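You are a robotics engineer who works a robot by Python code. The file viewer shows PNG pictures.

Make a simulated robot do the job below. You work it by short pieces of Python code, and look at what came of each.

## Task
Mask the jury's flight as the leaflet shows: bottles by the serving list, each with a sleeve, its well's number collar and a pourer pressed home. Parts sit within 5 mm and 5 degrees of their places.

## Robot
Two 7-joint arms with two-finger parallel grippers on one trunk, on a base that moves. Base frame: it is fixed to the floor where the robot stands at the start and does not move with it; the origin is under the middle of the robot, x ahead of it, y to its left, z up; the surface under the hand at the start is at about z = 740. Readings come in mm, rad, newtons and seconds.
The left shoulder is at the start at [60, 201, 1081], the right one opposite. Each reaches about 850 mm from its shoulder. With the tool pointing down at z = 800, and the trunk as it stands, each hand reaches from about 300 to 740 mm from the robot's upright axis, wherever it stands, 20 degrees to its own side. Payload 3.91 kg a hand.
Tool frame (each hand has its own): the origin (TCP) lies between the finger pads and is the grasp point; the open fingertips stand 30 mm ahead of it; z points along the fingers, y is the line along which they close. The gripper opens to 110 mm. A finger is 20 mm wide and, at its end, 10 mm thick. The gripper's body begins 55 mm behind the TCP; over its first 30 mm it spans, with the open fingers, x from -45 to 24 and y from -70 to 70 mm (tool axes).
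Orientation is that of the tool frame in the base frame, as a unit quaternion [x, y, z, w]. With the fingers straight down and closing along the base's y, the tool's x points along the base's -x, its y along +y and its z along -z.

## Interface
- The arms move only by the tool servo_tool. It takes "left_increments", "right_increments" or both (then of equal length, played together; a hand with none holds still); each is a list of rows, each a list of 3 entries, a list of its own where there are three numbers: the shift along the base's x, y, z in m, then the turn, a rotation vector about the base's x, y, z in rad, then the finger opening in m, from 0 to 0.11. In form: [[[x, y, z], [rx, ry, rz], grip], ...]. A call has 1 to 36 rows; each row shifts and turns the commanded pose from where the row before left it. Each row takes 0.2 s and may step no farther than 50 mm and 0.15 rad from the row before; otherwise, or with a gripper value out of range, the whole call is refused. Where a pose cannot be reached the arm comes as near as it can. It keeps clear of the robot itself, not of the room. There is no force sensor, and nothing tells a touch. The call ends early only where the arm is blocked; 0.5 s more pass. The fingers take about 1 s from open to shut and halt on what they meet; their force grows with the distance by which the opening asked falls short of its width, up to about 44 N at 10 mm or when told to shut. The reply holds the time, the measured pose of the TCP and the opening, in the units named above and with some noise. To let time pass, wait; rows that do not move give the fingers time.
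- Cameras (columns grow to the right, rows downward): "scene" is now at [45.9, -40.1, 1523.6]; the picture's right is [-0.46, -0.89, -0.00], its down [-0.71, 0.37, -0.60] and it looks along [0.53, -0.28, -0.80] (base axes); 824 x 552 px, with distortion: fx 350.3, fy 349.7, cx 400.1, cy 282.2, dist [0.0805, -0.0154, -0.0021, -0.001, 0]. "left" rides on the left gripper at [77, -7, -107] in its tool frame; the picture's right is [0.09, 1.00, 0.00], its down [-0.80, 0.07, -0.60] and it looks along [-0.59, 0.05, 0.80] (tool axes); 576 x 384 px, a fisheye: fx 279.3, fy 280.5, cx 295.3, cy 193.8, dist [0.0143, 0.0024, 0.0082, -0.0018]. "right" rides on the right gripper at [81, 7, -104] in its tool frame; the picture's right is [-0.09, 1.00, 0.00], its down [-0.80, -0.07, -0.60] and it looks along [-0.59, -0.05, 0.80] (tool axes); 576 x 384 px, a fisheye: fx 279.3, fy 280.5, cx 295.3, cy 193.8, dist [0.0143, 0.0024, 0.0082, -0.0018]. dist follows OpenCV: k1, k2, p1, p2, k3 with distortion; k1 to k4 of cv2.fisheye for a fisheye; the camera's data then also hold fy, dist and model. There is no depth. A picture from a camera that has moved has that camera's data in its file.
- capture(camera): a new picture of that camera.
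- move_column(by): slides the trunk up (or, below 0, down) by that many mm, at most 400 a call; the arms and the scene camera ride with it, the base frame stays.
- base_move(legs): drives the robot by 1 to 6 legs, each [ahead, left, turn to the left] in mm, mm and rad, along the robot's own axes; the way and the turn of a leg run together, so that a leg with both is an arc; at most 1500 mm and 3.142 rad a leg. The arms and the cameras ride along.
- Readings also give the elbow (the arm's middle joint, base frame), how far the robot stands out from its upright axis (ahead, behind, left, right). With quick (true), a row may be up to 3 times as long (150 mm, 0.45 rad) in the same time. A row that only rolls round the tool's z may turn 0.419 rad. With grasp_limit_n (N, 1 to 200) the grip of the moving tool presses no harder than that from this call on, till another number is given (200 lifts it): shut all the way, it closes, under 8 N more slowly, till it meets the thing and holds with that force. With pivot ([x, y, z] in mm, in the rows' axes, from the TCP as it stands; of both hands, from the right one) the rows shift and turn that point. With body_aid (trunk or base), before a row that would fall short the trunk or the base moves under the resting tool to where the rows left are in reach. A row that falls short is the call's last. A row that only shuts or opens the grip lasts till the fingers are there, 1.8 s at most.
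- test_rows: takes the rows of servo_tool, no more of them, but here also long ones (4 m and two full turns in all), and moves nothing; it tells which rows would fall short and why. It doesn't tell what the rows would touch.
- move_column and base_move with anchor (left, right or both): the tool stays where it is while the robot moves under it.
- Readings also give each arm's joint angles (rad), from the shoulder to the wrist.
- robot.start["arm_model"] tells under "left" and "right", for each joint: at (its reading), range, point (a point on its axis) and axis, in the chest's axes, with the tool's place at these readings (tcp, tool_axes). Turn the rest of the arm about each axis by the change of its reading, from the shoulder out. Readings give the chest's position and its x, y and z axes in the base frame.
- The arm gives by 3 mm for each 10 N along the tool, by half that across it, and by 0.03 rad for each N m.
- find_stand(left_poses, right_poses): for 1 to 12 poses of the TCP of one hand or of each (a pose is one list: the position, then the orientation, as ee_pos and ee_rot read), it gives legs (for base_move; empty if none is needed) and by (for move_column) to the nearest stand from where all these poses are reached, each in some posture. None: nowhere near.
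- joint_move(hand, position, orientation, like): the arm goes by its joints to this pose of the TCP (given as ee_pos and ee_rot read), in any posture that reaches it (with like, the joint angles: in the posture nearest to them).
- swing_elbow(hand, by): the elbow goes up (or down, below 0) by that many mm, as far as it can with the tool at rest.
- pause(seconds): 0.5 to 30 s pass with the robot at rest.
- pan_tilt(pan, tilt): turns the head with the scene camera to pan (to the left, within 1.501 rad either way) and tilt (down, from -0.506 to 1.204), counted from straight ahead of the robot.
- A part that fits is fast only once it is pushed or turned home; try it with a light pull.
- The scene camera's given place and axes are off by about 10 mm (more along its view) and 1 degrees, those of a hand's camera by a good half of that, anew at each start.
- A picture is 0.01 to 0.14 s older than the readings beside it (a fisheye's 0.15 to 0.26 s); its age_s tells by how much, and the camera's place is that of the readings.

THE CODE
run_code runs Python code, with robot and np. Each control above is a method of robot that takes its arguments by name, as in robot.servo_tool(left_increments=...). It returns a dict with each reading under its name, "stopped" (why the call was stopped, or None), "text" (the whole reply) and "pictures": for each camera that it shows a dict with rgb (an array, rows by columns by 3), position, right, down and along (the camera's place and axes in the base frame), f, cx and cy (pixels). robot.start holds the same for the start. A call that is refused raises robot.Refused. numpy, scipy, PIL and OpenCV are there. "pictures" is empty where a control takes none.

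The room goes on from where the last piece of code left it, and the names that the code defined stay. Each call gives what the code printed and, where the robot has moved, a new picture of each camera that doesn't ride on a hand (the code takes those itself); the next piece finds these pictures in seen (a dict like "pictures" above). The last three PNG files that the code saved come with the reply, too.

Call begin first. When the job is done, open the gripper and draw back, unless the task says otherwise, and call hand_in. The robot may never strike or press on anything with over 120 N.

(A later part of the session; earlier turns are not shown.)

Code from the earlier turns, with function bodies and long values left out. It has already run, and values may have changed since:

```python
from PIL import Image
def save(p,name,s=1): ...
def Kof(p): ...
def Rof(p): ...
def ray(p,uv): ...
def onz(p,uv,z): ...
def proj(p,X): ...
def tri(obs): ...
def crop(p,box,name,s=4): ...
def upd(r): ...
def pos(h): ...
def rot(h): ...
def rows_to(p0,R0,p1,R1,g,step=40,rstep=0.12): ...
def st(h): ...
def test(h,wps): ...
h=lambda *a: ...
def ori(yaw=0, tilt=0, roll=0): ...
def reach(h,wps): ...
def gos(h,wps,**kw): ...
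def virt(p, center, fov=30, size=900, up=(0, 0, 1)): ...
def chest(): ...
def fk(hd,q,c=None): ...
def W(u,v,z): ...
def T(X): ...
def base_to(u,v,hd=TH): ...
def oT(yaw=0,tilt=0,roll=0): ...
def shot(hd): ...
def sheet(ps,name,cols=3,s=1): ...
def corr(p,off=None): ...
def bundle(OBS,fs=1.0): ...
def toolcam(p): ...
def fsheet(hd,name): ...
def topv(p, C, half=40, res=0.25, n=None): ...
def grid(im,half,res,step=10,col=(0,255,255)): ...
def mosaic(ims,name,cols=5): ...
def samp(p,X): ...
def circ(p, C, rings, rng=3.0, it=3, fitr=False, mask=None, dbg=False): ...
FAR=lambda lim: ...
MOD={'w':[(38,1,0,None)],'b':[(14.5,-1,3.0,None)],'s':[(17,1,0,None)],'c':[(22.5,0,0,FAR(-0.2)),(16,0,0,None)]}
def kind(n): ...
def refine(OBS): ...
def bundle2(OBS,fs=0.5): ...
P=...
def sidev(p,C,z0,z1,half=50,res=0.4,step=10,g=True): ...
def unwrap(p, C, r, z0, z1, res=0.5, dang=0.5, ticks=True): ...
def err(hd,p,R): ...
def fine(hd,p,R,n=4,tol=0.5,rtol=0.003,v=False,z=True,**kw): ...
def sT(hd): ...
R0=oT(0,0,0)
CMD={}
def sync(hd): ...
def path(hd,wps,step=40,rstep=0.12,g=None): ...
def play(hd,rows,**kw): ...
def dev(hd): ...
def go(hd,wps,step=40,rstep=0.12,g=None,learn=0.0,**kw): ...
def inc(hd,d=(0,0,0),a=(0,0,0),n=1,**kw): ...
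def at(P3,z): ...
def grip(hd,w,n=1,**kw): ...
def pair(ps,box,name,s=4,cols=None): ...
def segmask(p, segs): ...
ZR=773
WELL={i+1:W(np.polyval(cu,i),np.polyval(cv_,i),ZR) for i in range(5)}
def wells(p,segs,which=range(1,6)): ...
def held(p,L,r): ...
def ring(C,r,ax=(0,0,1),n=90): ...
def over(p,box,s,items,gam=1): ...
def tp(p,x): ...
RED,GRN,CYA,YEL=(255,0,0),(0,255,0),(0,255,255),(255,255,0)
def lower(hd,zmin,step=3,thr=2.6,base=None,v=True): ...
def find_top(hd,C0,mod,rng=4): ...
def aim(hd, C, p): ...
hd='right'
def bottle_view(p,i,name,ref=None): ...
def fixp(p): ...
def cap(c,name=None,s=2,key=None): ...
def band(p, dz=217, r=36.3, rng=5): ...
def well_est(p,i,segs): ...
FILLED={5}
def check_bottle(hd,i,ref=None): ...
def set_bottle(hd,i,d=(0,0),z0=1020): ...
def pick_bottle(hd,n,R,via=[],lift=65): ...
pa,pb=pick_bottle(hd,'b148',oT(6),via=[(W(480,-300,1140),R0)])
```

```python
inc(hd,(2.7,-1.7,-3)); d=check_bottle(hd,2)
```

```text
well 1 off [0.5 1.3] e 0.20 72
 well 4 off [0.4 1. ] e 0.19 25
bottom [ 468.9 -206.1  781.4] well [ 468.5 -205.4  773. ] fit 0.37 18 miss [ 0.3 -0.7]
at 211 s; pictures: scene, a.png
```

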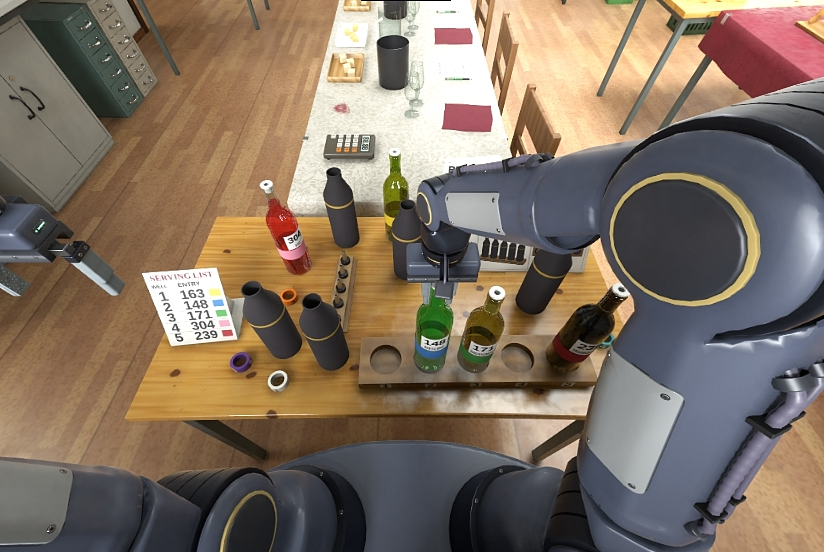

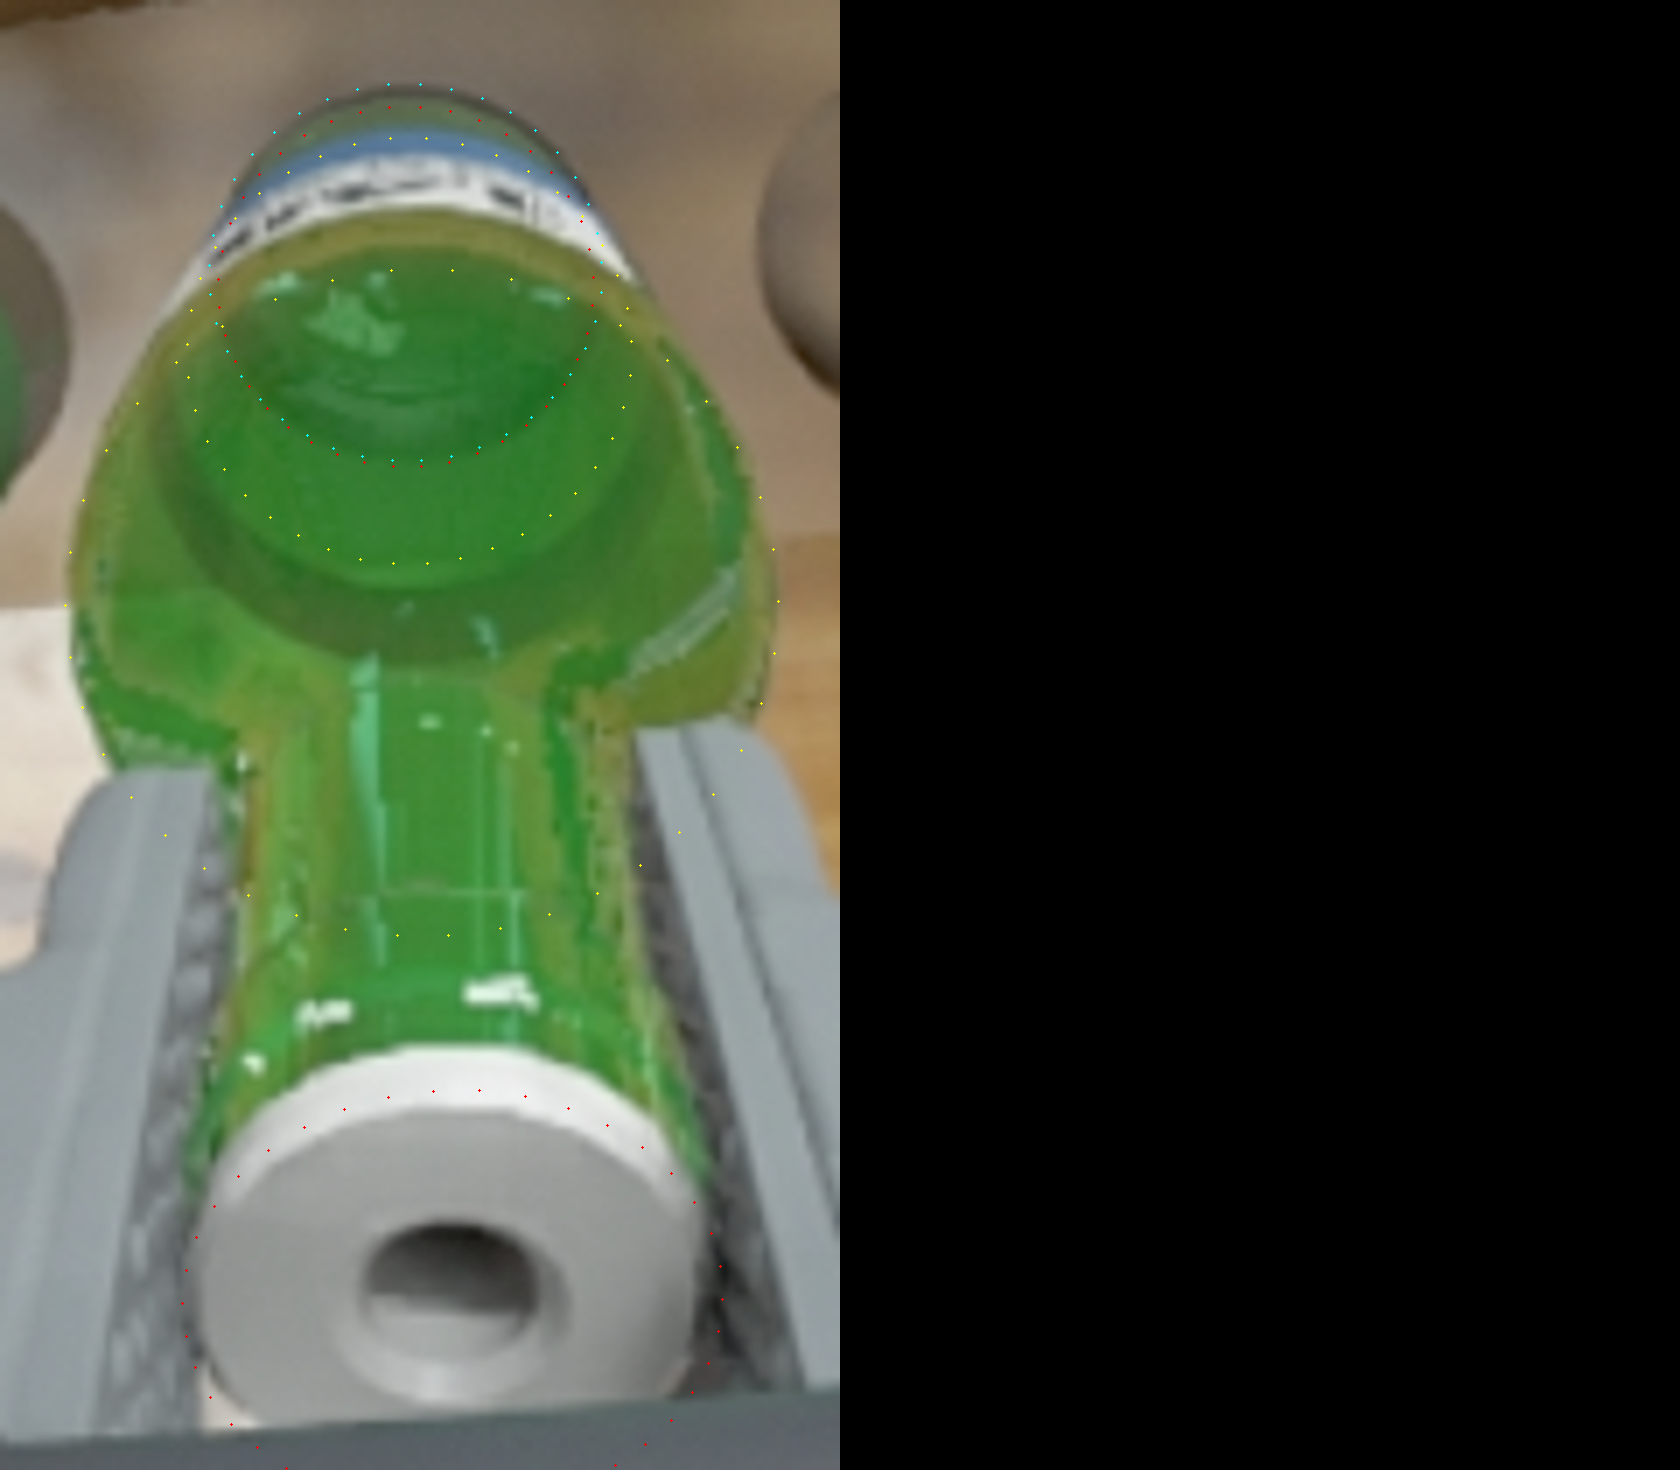

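```python
set_bottle(hd,2,(0.3,0))
gos('right',[(W(480,-206,1160),R0),(W(420,-620,1200),R0)],g=0.06)
def tt(hd,wps):
    r=robot.test_rows(**{hd+'_increments':path(hd,wps,1e9,1e9)}); print(r['text'][:400])
for tilt in(0,15,25):
    tt('left',[(W(600,170,1150),oT(0,tilt)),(W(778,167,1100),oT(0,tilt)),(W(778,167,1020),oT(0,tilt))])
```

```text
[(1055.0, [-0.4, 1.5, 0.8]), (1052.0, [1.4, 1.2, 1.3]), (1049.0, [0.7, 0.9, 2.1]), (1046.0, [1.5, 0.5, 1.5]), (1043.0, [1.3, 3.3, 2.0]), (1040.0, [0.2, 0.7, 1.2]), (1037.0, [-0.2, 0.7, 2.8]), (1034.0, [0.1, -0.7, 1.0]), (1031.0, [1.1, 1.7, 3.9])]
rest at 1034.9
top off [-0.   0.3] (0.5503313427418004, 29)
 well 1 off [-0.2  0.3] e 0.25 72
 well 4 off [-0.2  1.7] e 0.25 24
left hand would fall short: row 2, 3 (row 2: joint 4 at its end (1 is at the shoulder); short by 35.0 mm and 0.0 rad; no clear posture reaches the last pose from here; it does with the base 100.0 mm ahead and 0.0 to the left; it does with the tool turned by [0.297, -0.436, 0.0] rad about the base axes; with body_aid the robot looks for a place from which the rows are in reach)
every row is in reach
every row is in reach
at 224 s; pictures: scene, a.png
```

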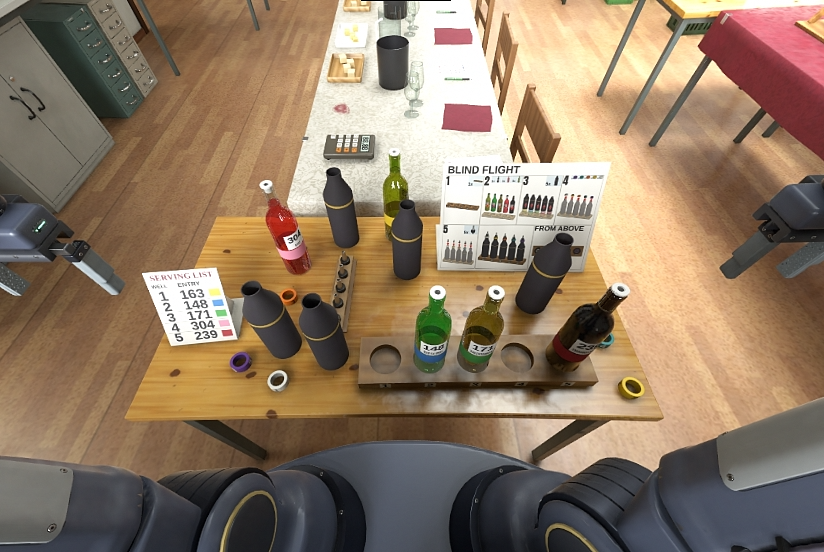

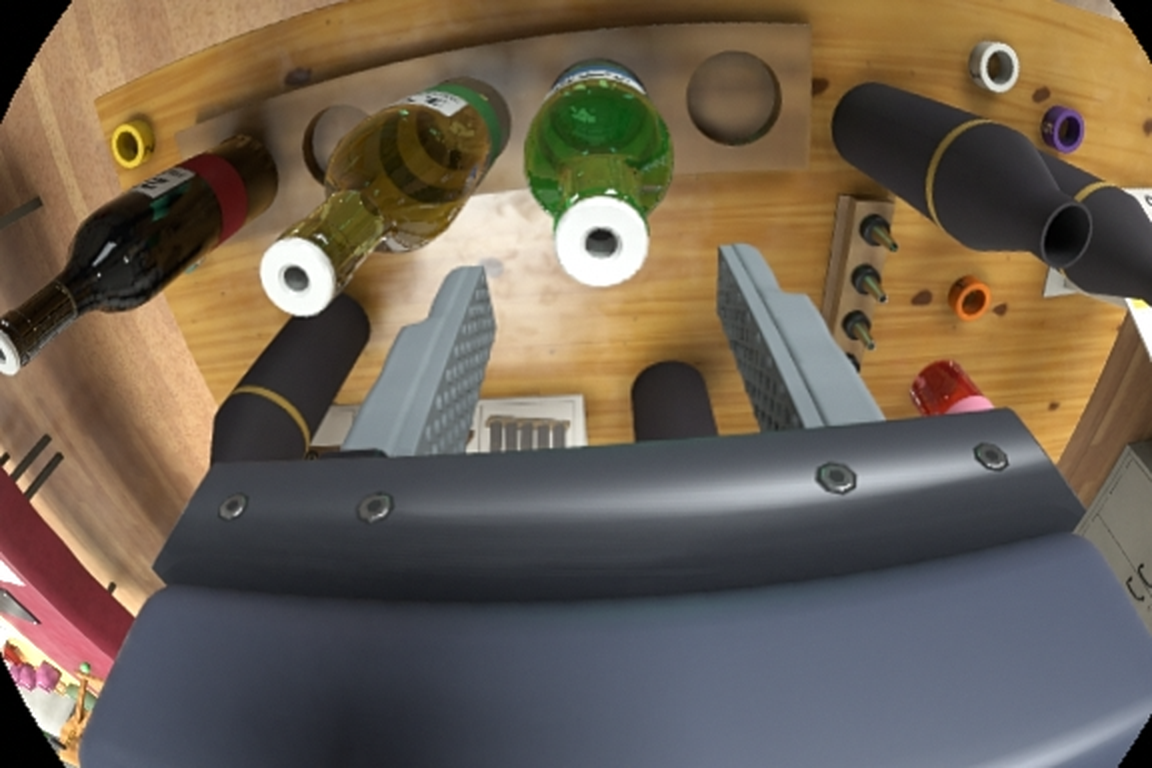

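```python
r=base_to(155,-150); upd(robot.pause(seconds=0.5)); sync('left'); sync('right'); print(r['text'])
upd(robot.pan_tilt(pan=0,tilt=1.0))
s=cap('scene')
def scene_over(s,name='a.png'):
    it=[(ring(at(WELL[i],ZR),38.4,n=24),CYA) for i in WELL]+[(P[n][None],RED) for n in P]
    Image.fromarray(over(s,(100,100,724,480),2,it)).save(name)
scene_over(s)
```

```text
base [ 152.4 -149.2    0. ] -11.058085446024888 [123.3, -175.3, 1141.5]
clock: 226.1
left_ee_pos: [536.9, 203.5, 1200.1]
left_ee_rot: [0.097, 0.995, 0.001, -0.002]
left_width: 110.3
left_joint angles: [-0.024, -0.01, -0.504, 1.592, -0.321, 1.401, -0.447]
left_elbow: [239.7, 125.0, 1458.2]
right_ee_pos: [379.9, -703.4, 1198.0]
right_ee_rot: [0.095, 0.995, -0.002, -0.001]
right_width: 59.6
right_joint angles: [-0.428, 0.127, -1.042, 1.494, -0.185, 1.386, -0.586]
right_elbow: [162.1, -487.3, 1462.6]
trunk travel left (down, up): [-585.0, 5.0]
robot x, y, heading: [121.1, -175.5, -0.193]
stands out: [408.0, 287.0, 521.0, 525.0]
chest position: [123.3, -175.3, 1141.5]
chest axes: [[0.981, -0.1938, -0.0008], [0.1938, 0.981, 0.0], [0.0008, -0.0002, 1.0]]
head pan, tilt: [0.002, 0.949]
at 228 s; pictures: scene, a.png
```

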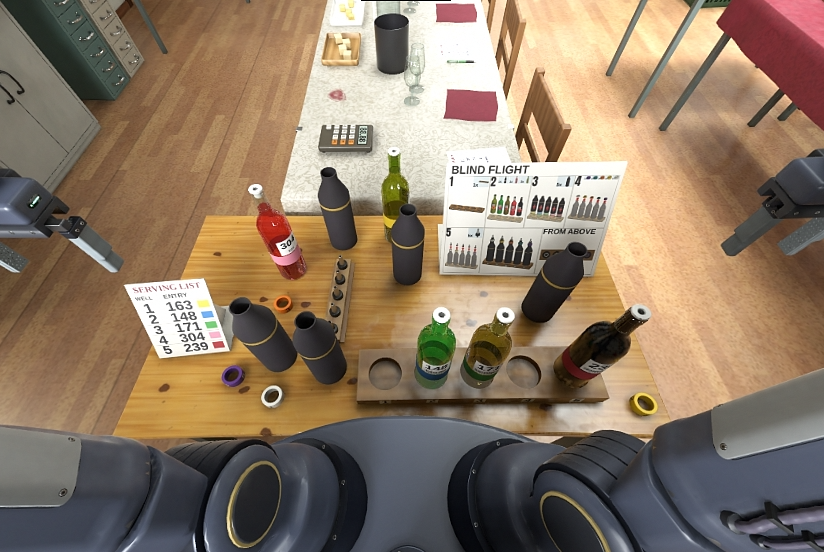

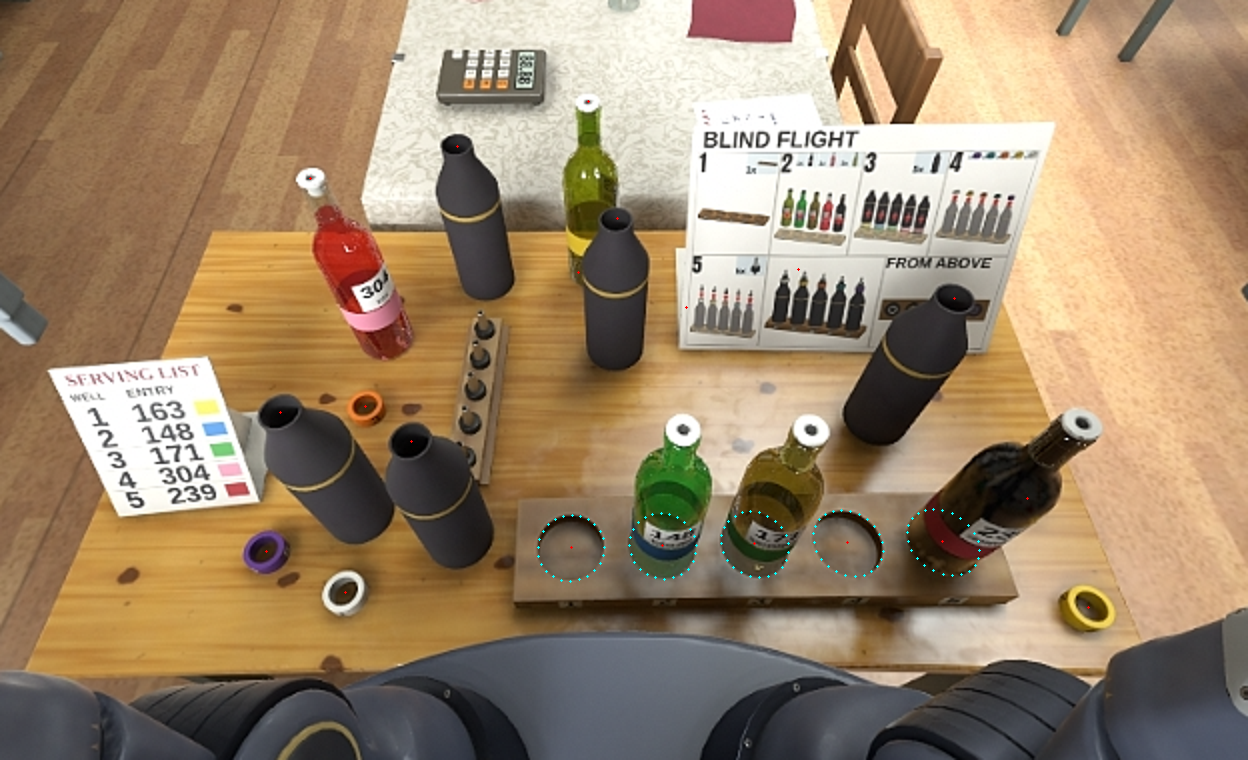

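```python
hd='left'; Rp=oT(61)
carry=[(W(700,90,1150),oT(40)),(W(630,-30,1150),oT(20)),(W(620,-200,1130),R0),(W(590,-370,1100),R0),(W(545,-417,1090),R0),(at(WELL[4],1085),R0),(at(WELL[4],1064),R0)]
ok=reach(hd,[(W(650,200,1160),oT(30)),(at(P['b304'],1135),Rp),(at(P['b304'],1020),Rp),(at(P['b304'],1150),Rp)]+carry+[(at(WELL[4],1030),R0),(at(WELL[4],1140),R0)])
print(ok)
if ok:
    pa,pb=pick_bottle(hd,'b304',Rp,via=[(W(650,200,1160),oT(30))],lift=130); sT(hd)
    pair([pa,pb],(215,0,375,250),'a.png',5)
```

```text
True
  top [ 779.3  166.8 1043. ] shift [ 1.3 -0.4] e 0.95 9
Traceback (most recent call last):
  File "code36", line 7, in <module>
    pa,pb=pick_bottle(hd,'b304',Rp,via=[(W(650,200,1160),oT(30))],lift=130); sT(hd)
          ~~~~~~~~~~~^^^^^^^^^^^^^^^^^^^^^^^^^^^^^^^^^^^^^^^^^^^^^^^^^^^^^^
  File "code32", line 5, in pick_bottle
    C,p=find_top(hd,C0,MOD['b'],rng=5); t=aim(hd,C,p)
        ~~~~~~~~^^^^^^^^^^^^^^^^^^^^^^
  File "code28", line 4, in find_top
    print('  top',T(C),'shift',T(C-C0)[:2],'e %.2f'%e,ni); assert ni>=20
                                                                  ^^^^^^
AssertionError
at 232 s; pictures: scene
```

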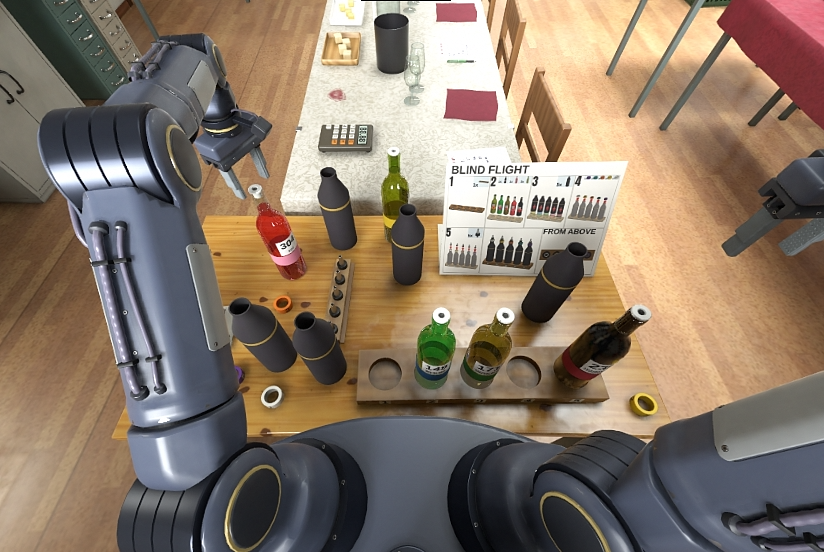

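```python
p=shot(hd); save(p,'a.png',2); sT(hd)
mosaic([grid(topv(p,at(P['b304'],1043),25,0.08),25,0.08,5)],'b.png',1)
```

```text
left uvz [ 777.5  167.  1084.7] z [0.003, 0.002, -1.0] x [-0.482, -0.876, -0.004] w 60.4 q [-0.086, 0.888, -0.464, 0.85, 0.01, 1.379, 0.862] elb [ 474.   103.5 1349. ] chest 1141.1
at 233 s; pictures: scene, a.png, b.png
```

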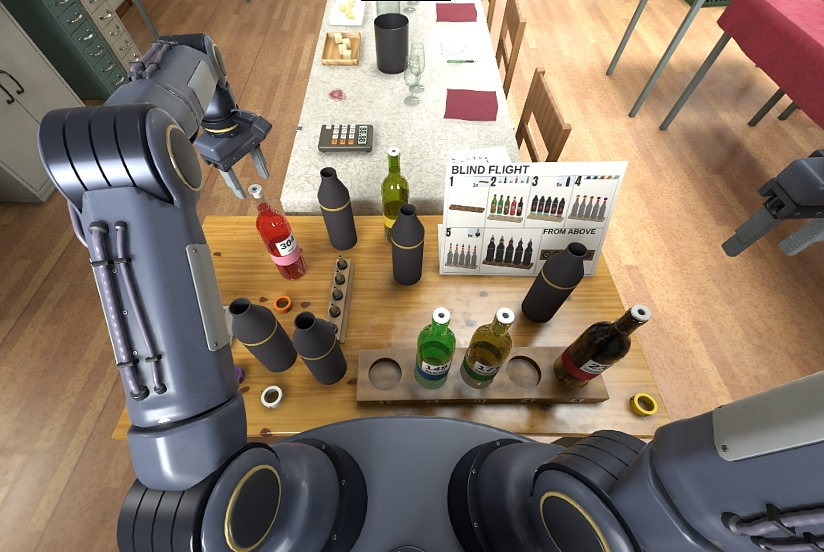

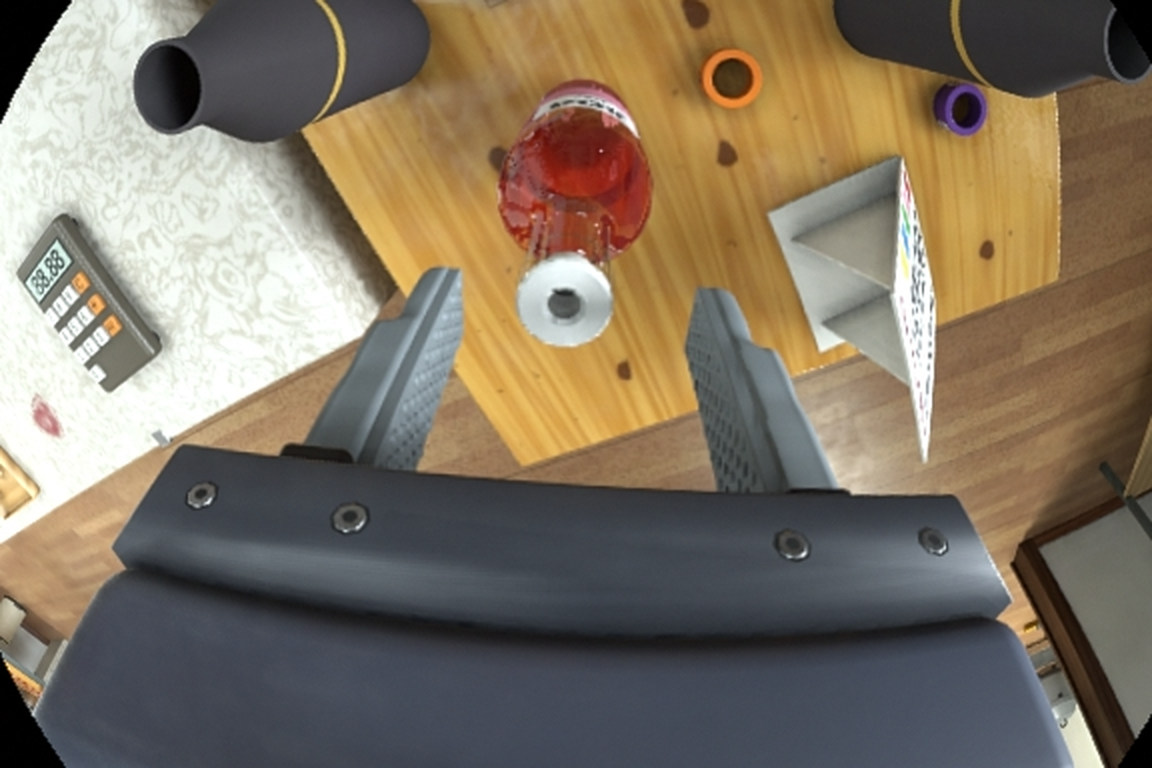

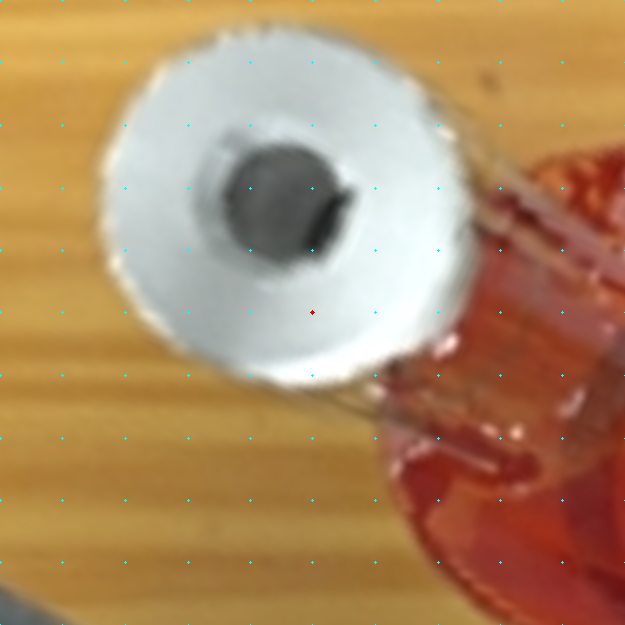

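```python
P['b304']=P['b304']+W(9,3,0)
pa,pb=pick_bottle(hd,'b304',Rp,lift=130); sT(hd)
pair([pa,pb],(215,0,375,250),'a.png',5)
```

```text
top [ 785.9  170.5 1043. ] shift [-1.1  0.4] e 0.16 58
  top [ 786.6  170.6 1043. ] shift [0.7 0. ] e 0.74 30
(array([ 0.2, -0.4, -0.6]), array([ 1.6,  1.2, -1.7]))
width 29.3
(array([-0.5,  0.4,  0.4]), array([ 2.1,  4. , -1.7]))
left uvz [ 784.8  171.9 1150.4] z [-0.004, 0.002, -1.0] x [-0.486, -0.874, 0.0] w 29.3 q [-0.068, 0.895, -0.45, 0.613, 0.002, 1.609, 0.855] elb [ 477.8  109.8 1348. ] chest 1140.6
at 244 s; pictures: scene, a.png
```

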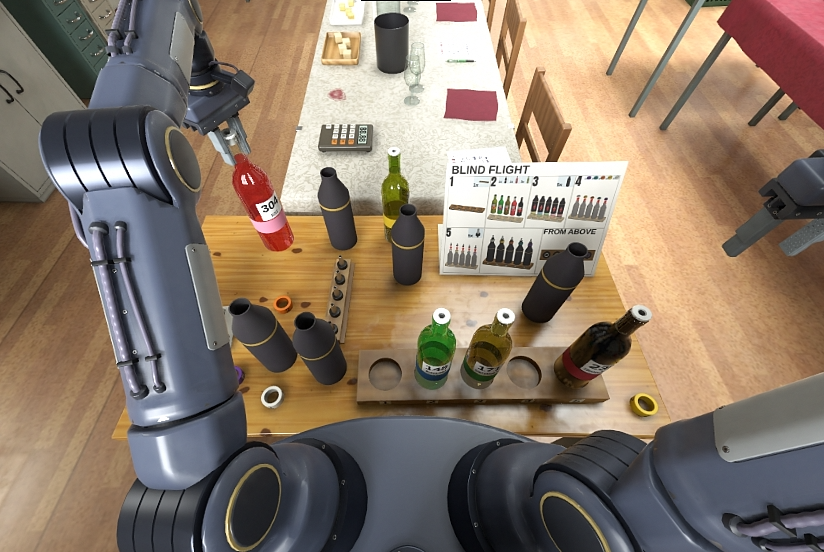

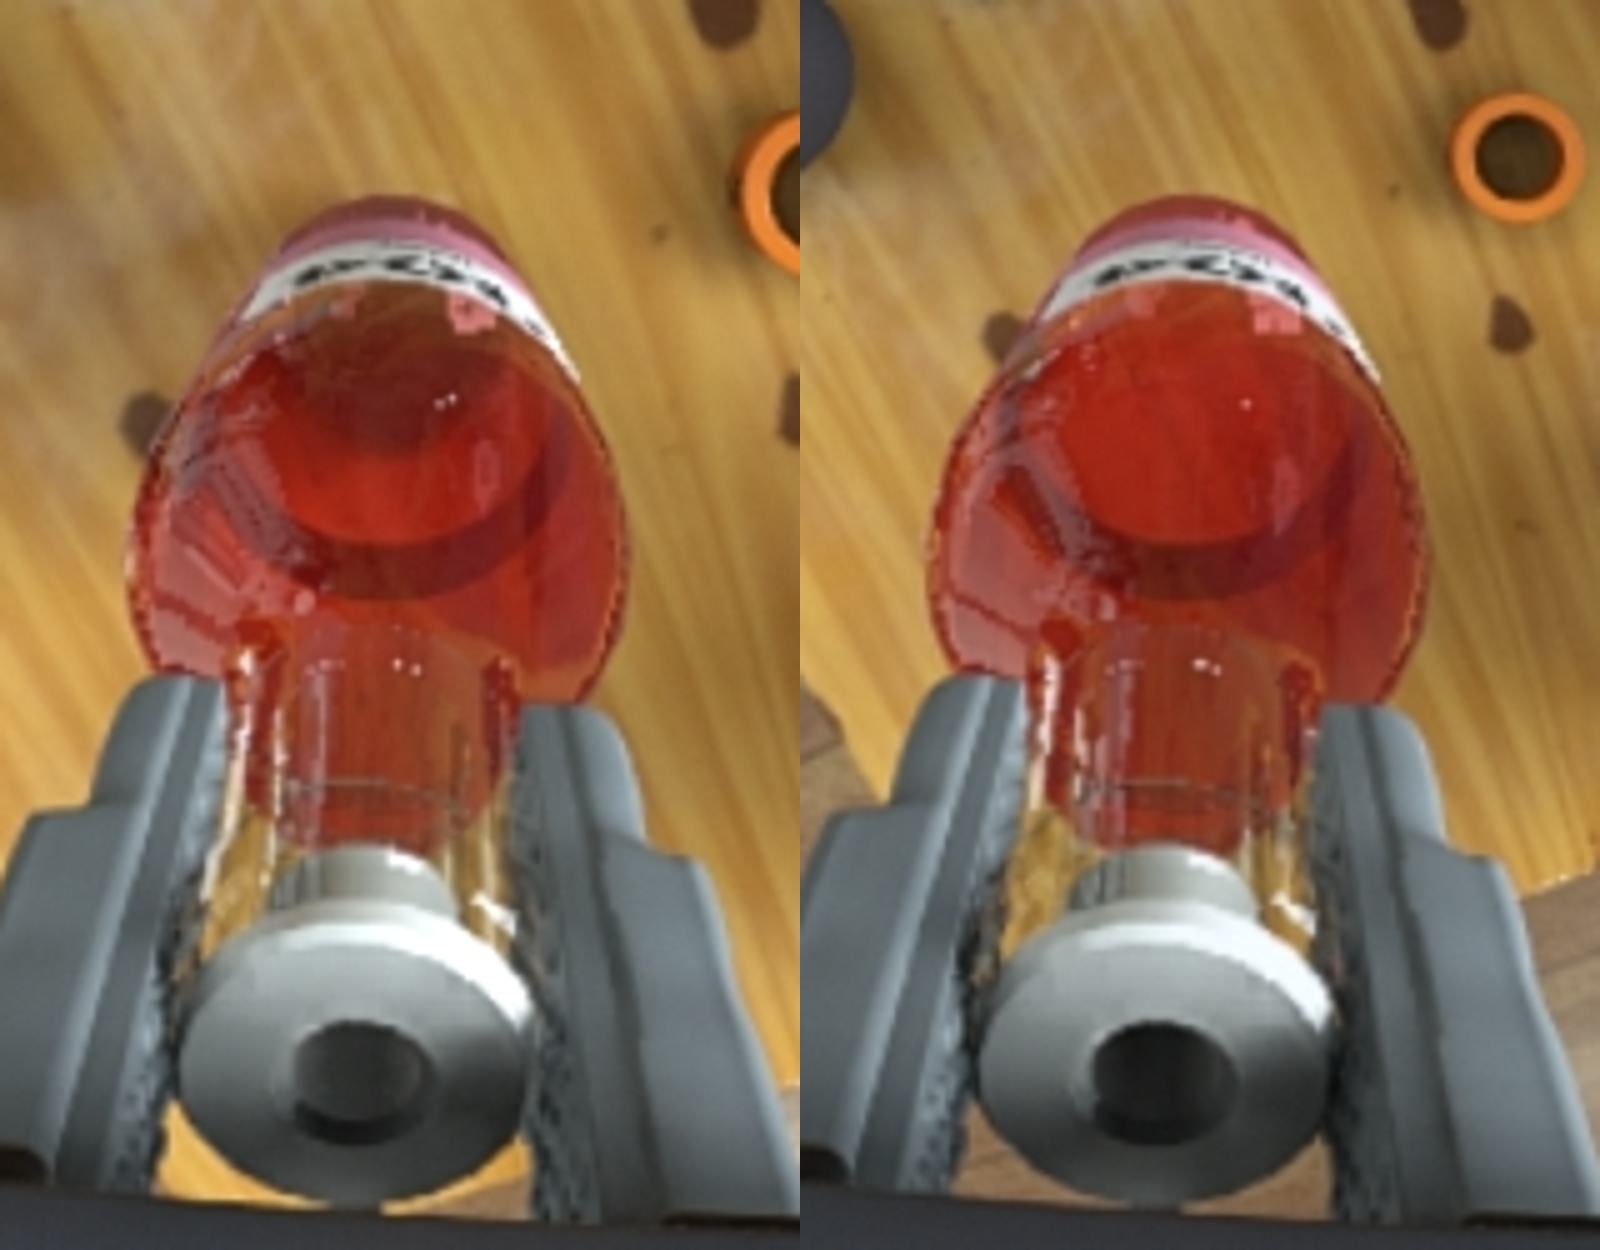

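```python
gos(hd,carry[:5],step=20); print(dev(hd)); sT(hd)
p=shot(hd); save(p,'b.png',2)
ww=wells(p,[held(p,282,38)]+[(at(WELL[j],1058),WELL[j],39) for j in FILLED],[1,4])
def bottom_fit(p,r=36.6,dz=279):
    C,e,ni,dr=circ(p,tp(p,[0,0,dz]),[(r,0,0,lambda f,n:f<-0.55)],rng=3); return C,e,ni
for q in(pa,pb,p):
    C,e,ni=band(q,182); print('band',q['R'].inv().apply(C-q['tcp']),round(e,2),ni,end=' ')
    C,e,ni=bottom_fit(q); print('bottom',q['R'].inv().apply(C-q['tcp']),round(e,2),ni)
```

```text
(array([ 0.4,  1.7, -0.9]), array([-2. , -0.2, -0.4]))
left uvz [ 545.4 -415.3 1089.1] z [0.0, -0.002, -1.0] x [-1.0, 0.0, -0.0] w 29.3 q [-1.021, 1.187, -0.108, 0.855, -0.096, 1.388, 0.998] elb [ 375.7 -154.4 1350.5] chest 1141.7
 well 4 off [-0.3 -0.3] e 0.14 45
band [  1.8  -0.2 182. ] 0.51 11 bottom [  1.3  -1.3 279. ] 0.17 18
band [  2.5   0.1 182. ] 0.76 10 bottom [  1.4  -1.5 279. ] 0.12 20
band [  1.3  -1.3 182. ] 0.22 16 bottom [  2.  -1. 279.] 0.25 17
at 252 s; pictures: scene, b.png
```

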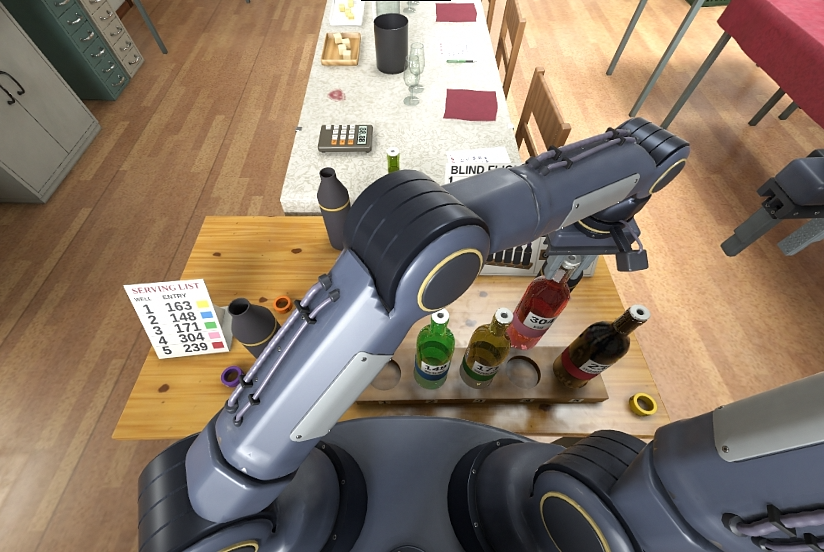

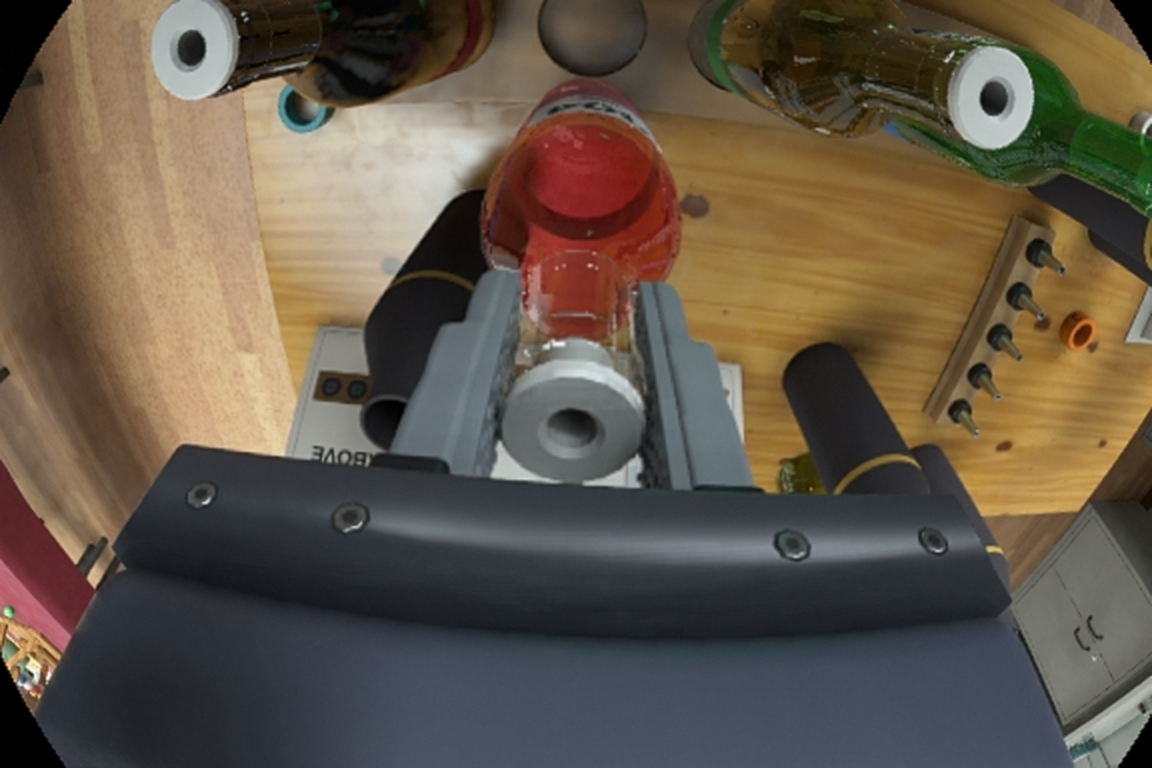

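```python
t=WELL[4]+W(0.7,-0.2,0)
gos(hd,[(at(t,1085),R0),(at(t,1063),R0)],step=12); print(dev(hd))
p=shot(hd)
bot=tp(p,[1.4,-1.3,279]); print(T(bot),T(WELL[4]))
Image.fromarray(over(p,(225,10,365,110),11,[(ring(bot,36.6,n=40),RED),(ring(WELL[4],38.4,n=40),CYA)],0.7)).save('a.png')
```

```text
(array([-0. ,  1.2, -0.8]), array([ 2. ,  0.2, -2.4]))
[ 470.9 -417.6  784.2] [ 471.6 -418.5  773. ]
at 255 s; pictures: scene, a.png
```

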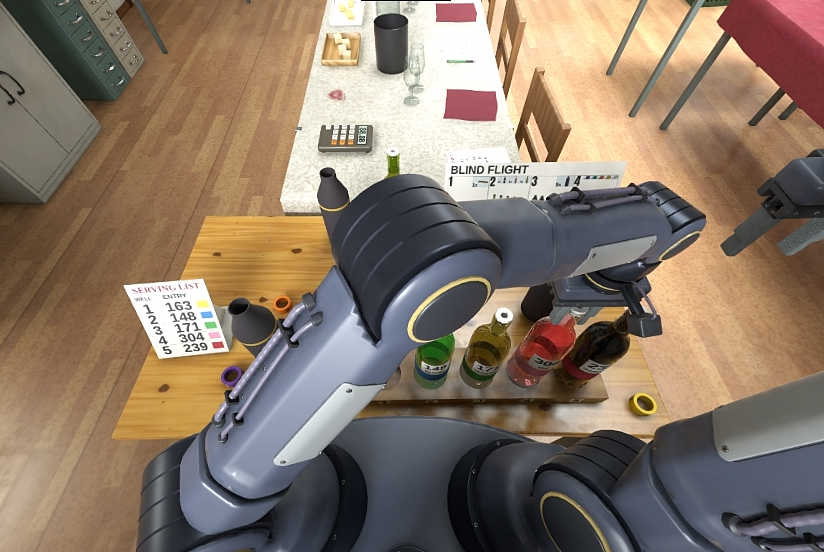

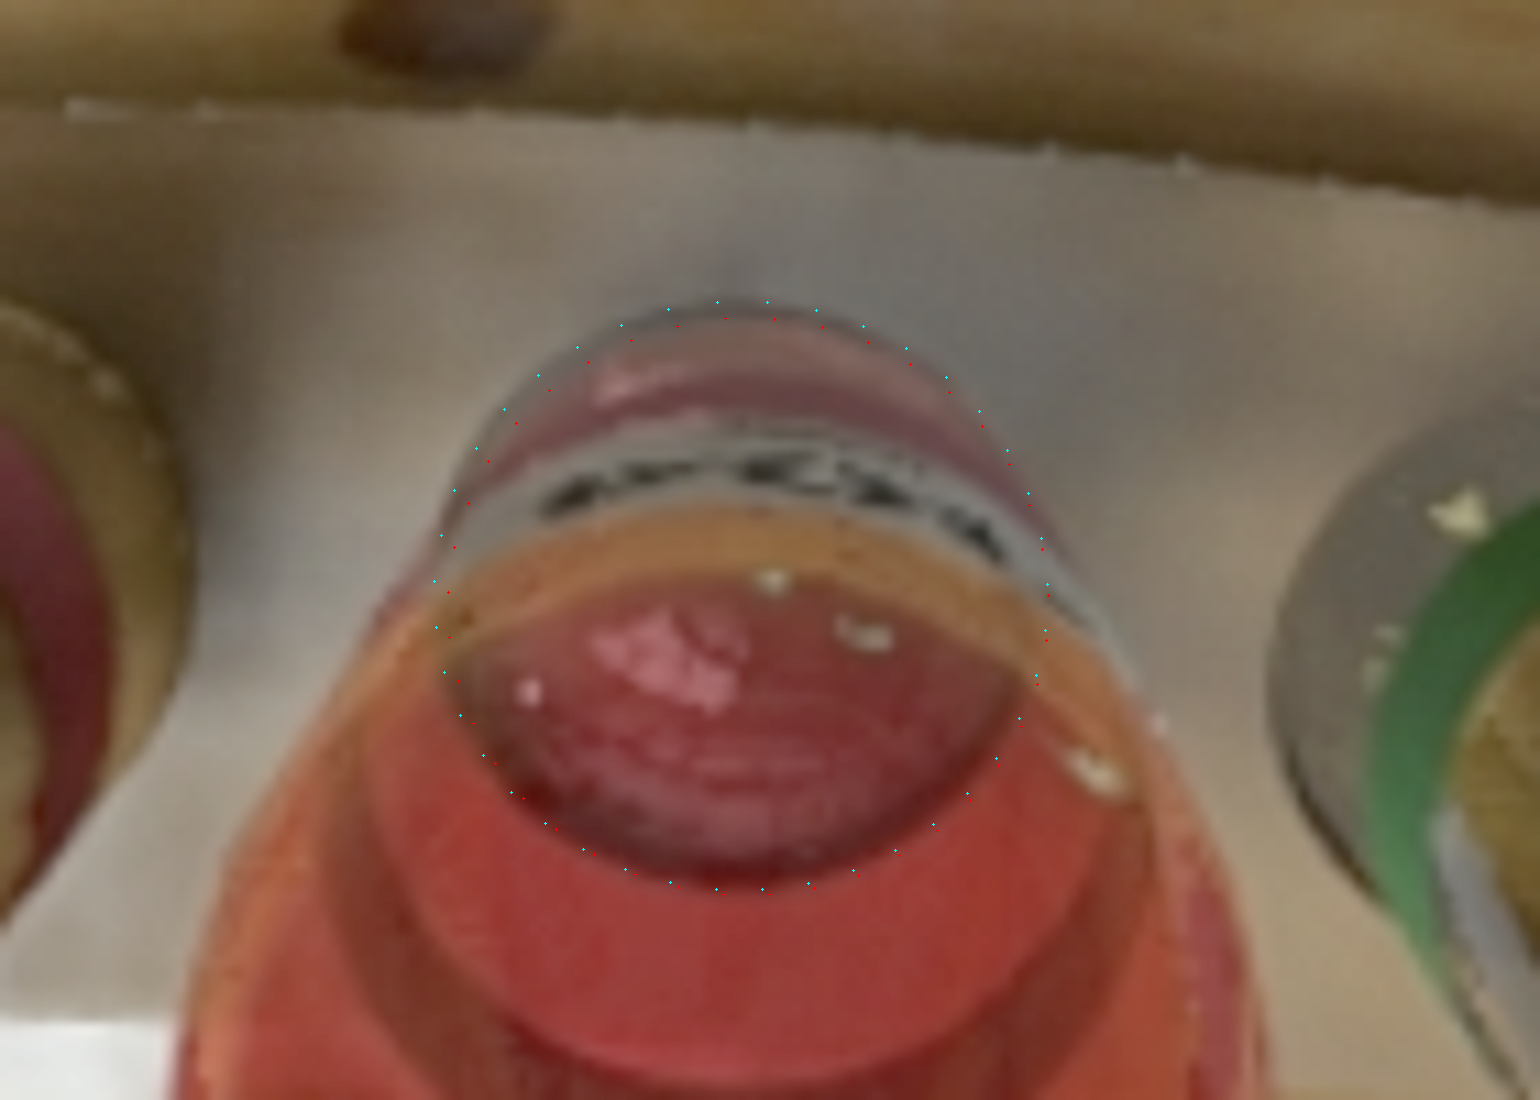

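```python
set_bottle(hd,4,(0.3,-1.6))
```

```text
[(1057.0, [0.2, 1.1, -1.1]), (1054.0, [-1.1, 2.0, -0.6]), (1051.0, [-0.3, 0.7, -0.2]), (1048.0, [0.5, 0.5, -0.6]), (1045.0, [0.1, 2.2, -0.6]), (1042.0, [-0.3, 0.6, -0.0]), (1039.0, [-0.6, 1.1, 0.5]), (1036.0, [-0.5, 0.4, -0.7]), (1033.0, [-0.4, 0.2, 2.9]), (1030.0, [-0.4, 0.3, 5.9])]
rest at 1035.9
top off [-2.3 -1. ] (0.3444608354510761, 37)
 well 1 off [-0.1  1.2] e 0.15 21
at 265 s; pictures: scene, a.png
```

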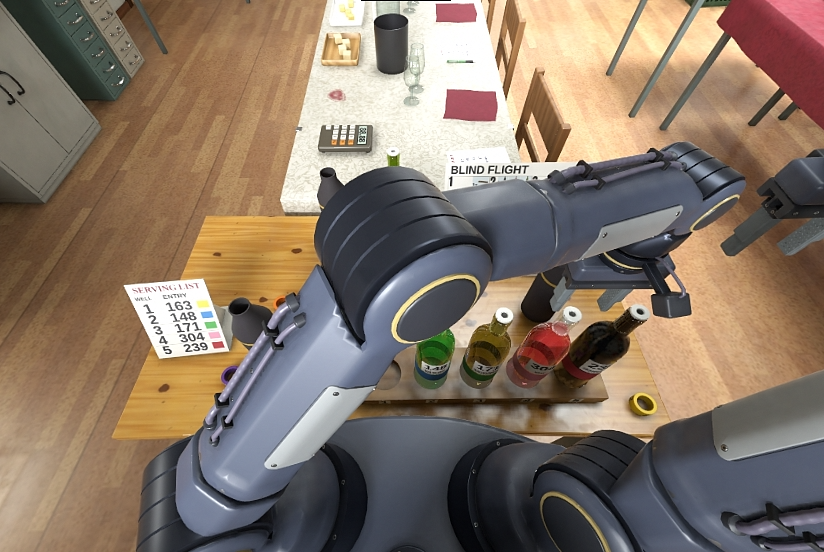

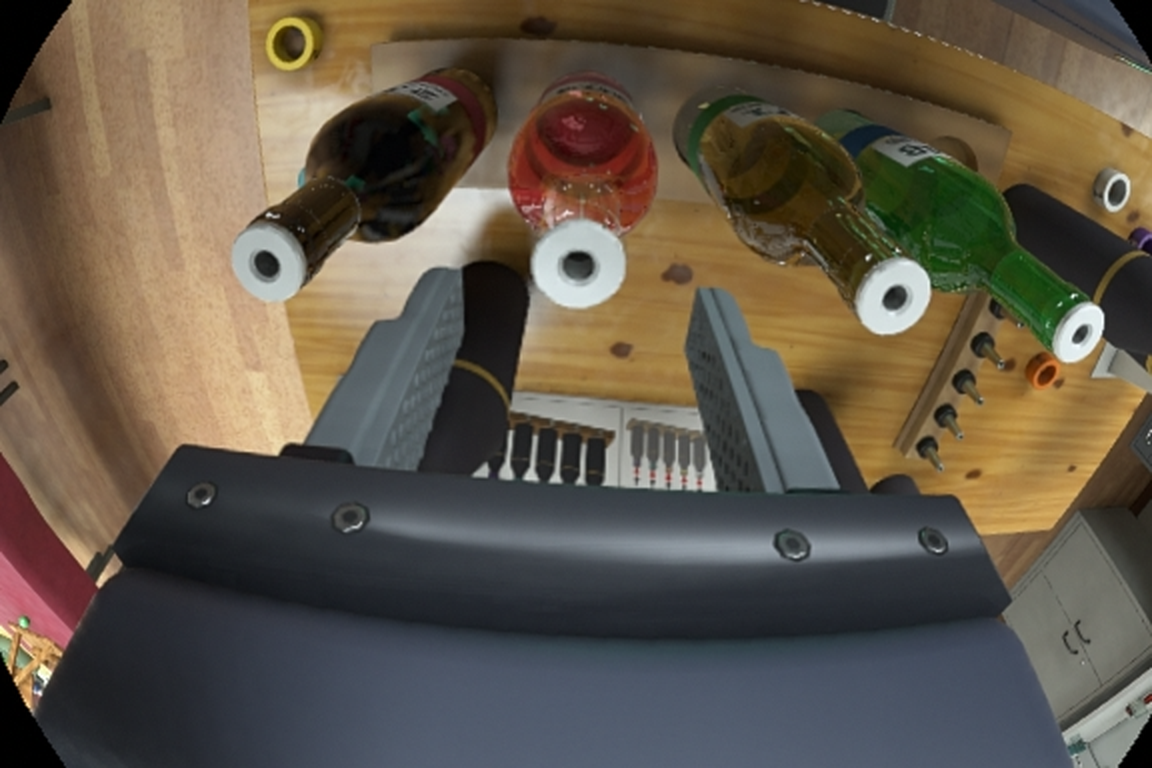

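```python
hd='left'; Rt=oT(-14,35)
pre=[(W(470,-418,1160),R0),(W(620,-120,1170),oT(-14,10)),(W(800,-100,1130),Rt),(at(P['b163'],1095),Rt)]
way=[(W(860,-72,1088),Rt),(W(775,-48,1088),Rt),(W(700,-55,1088),Rt),(W(640,-100,1088),Rt)]
ok=reach(hd,pre+[(at(P['b163'],1028),Rt),(at(P['b163'],1088),Rt)]+way+[(W(640,-100,1025),Rt)])
if ok:
    go(hd,pre[:3],g=0.06,learn=0.3); p1=shot(hd); go(hd,pre[3:],step=20,learn=0.3); p=shot(hd); sT(hd); save(p,'a.png',2)
    mosaic([grid(topv(q,at(P['b163'],1042),30,0.1),30,0.1,5) for q in(p1,p)]+[grid(topv(q,at(P['sD'],994),30,0.1),30,0.1,5) for q in(p1,)],'b.png',3)
```

```text
left uvz [ 911.  -123.6 1095.2] z [0.558, -0.135, -0.819] x [-0.796, 0.194, -0.574] w 60.1 q [-0.342, 1.134, -0.127, 0.691, -0.293, 0.812, 0.12] elb [ 501.6    4.6 1311.9] chest 1141.2
at 271 s; pictures: scene, a.png, b.png
```

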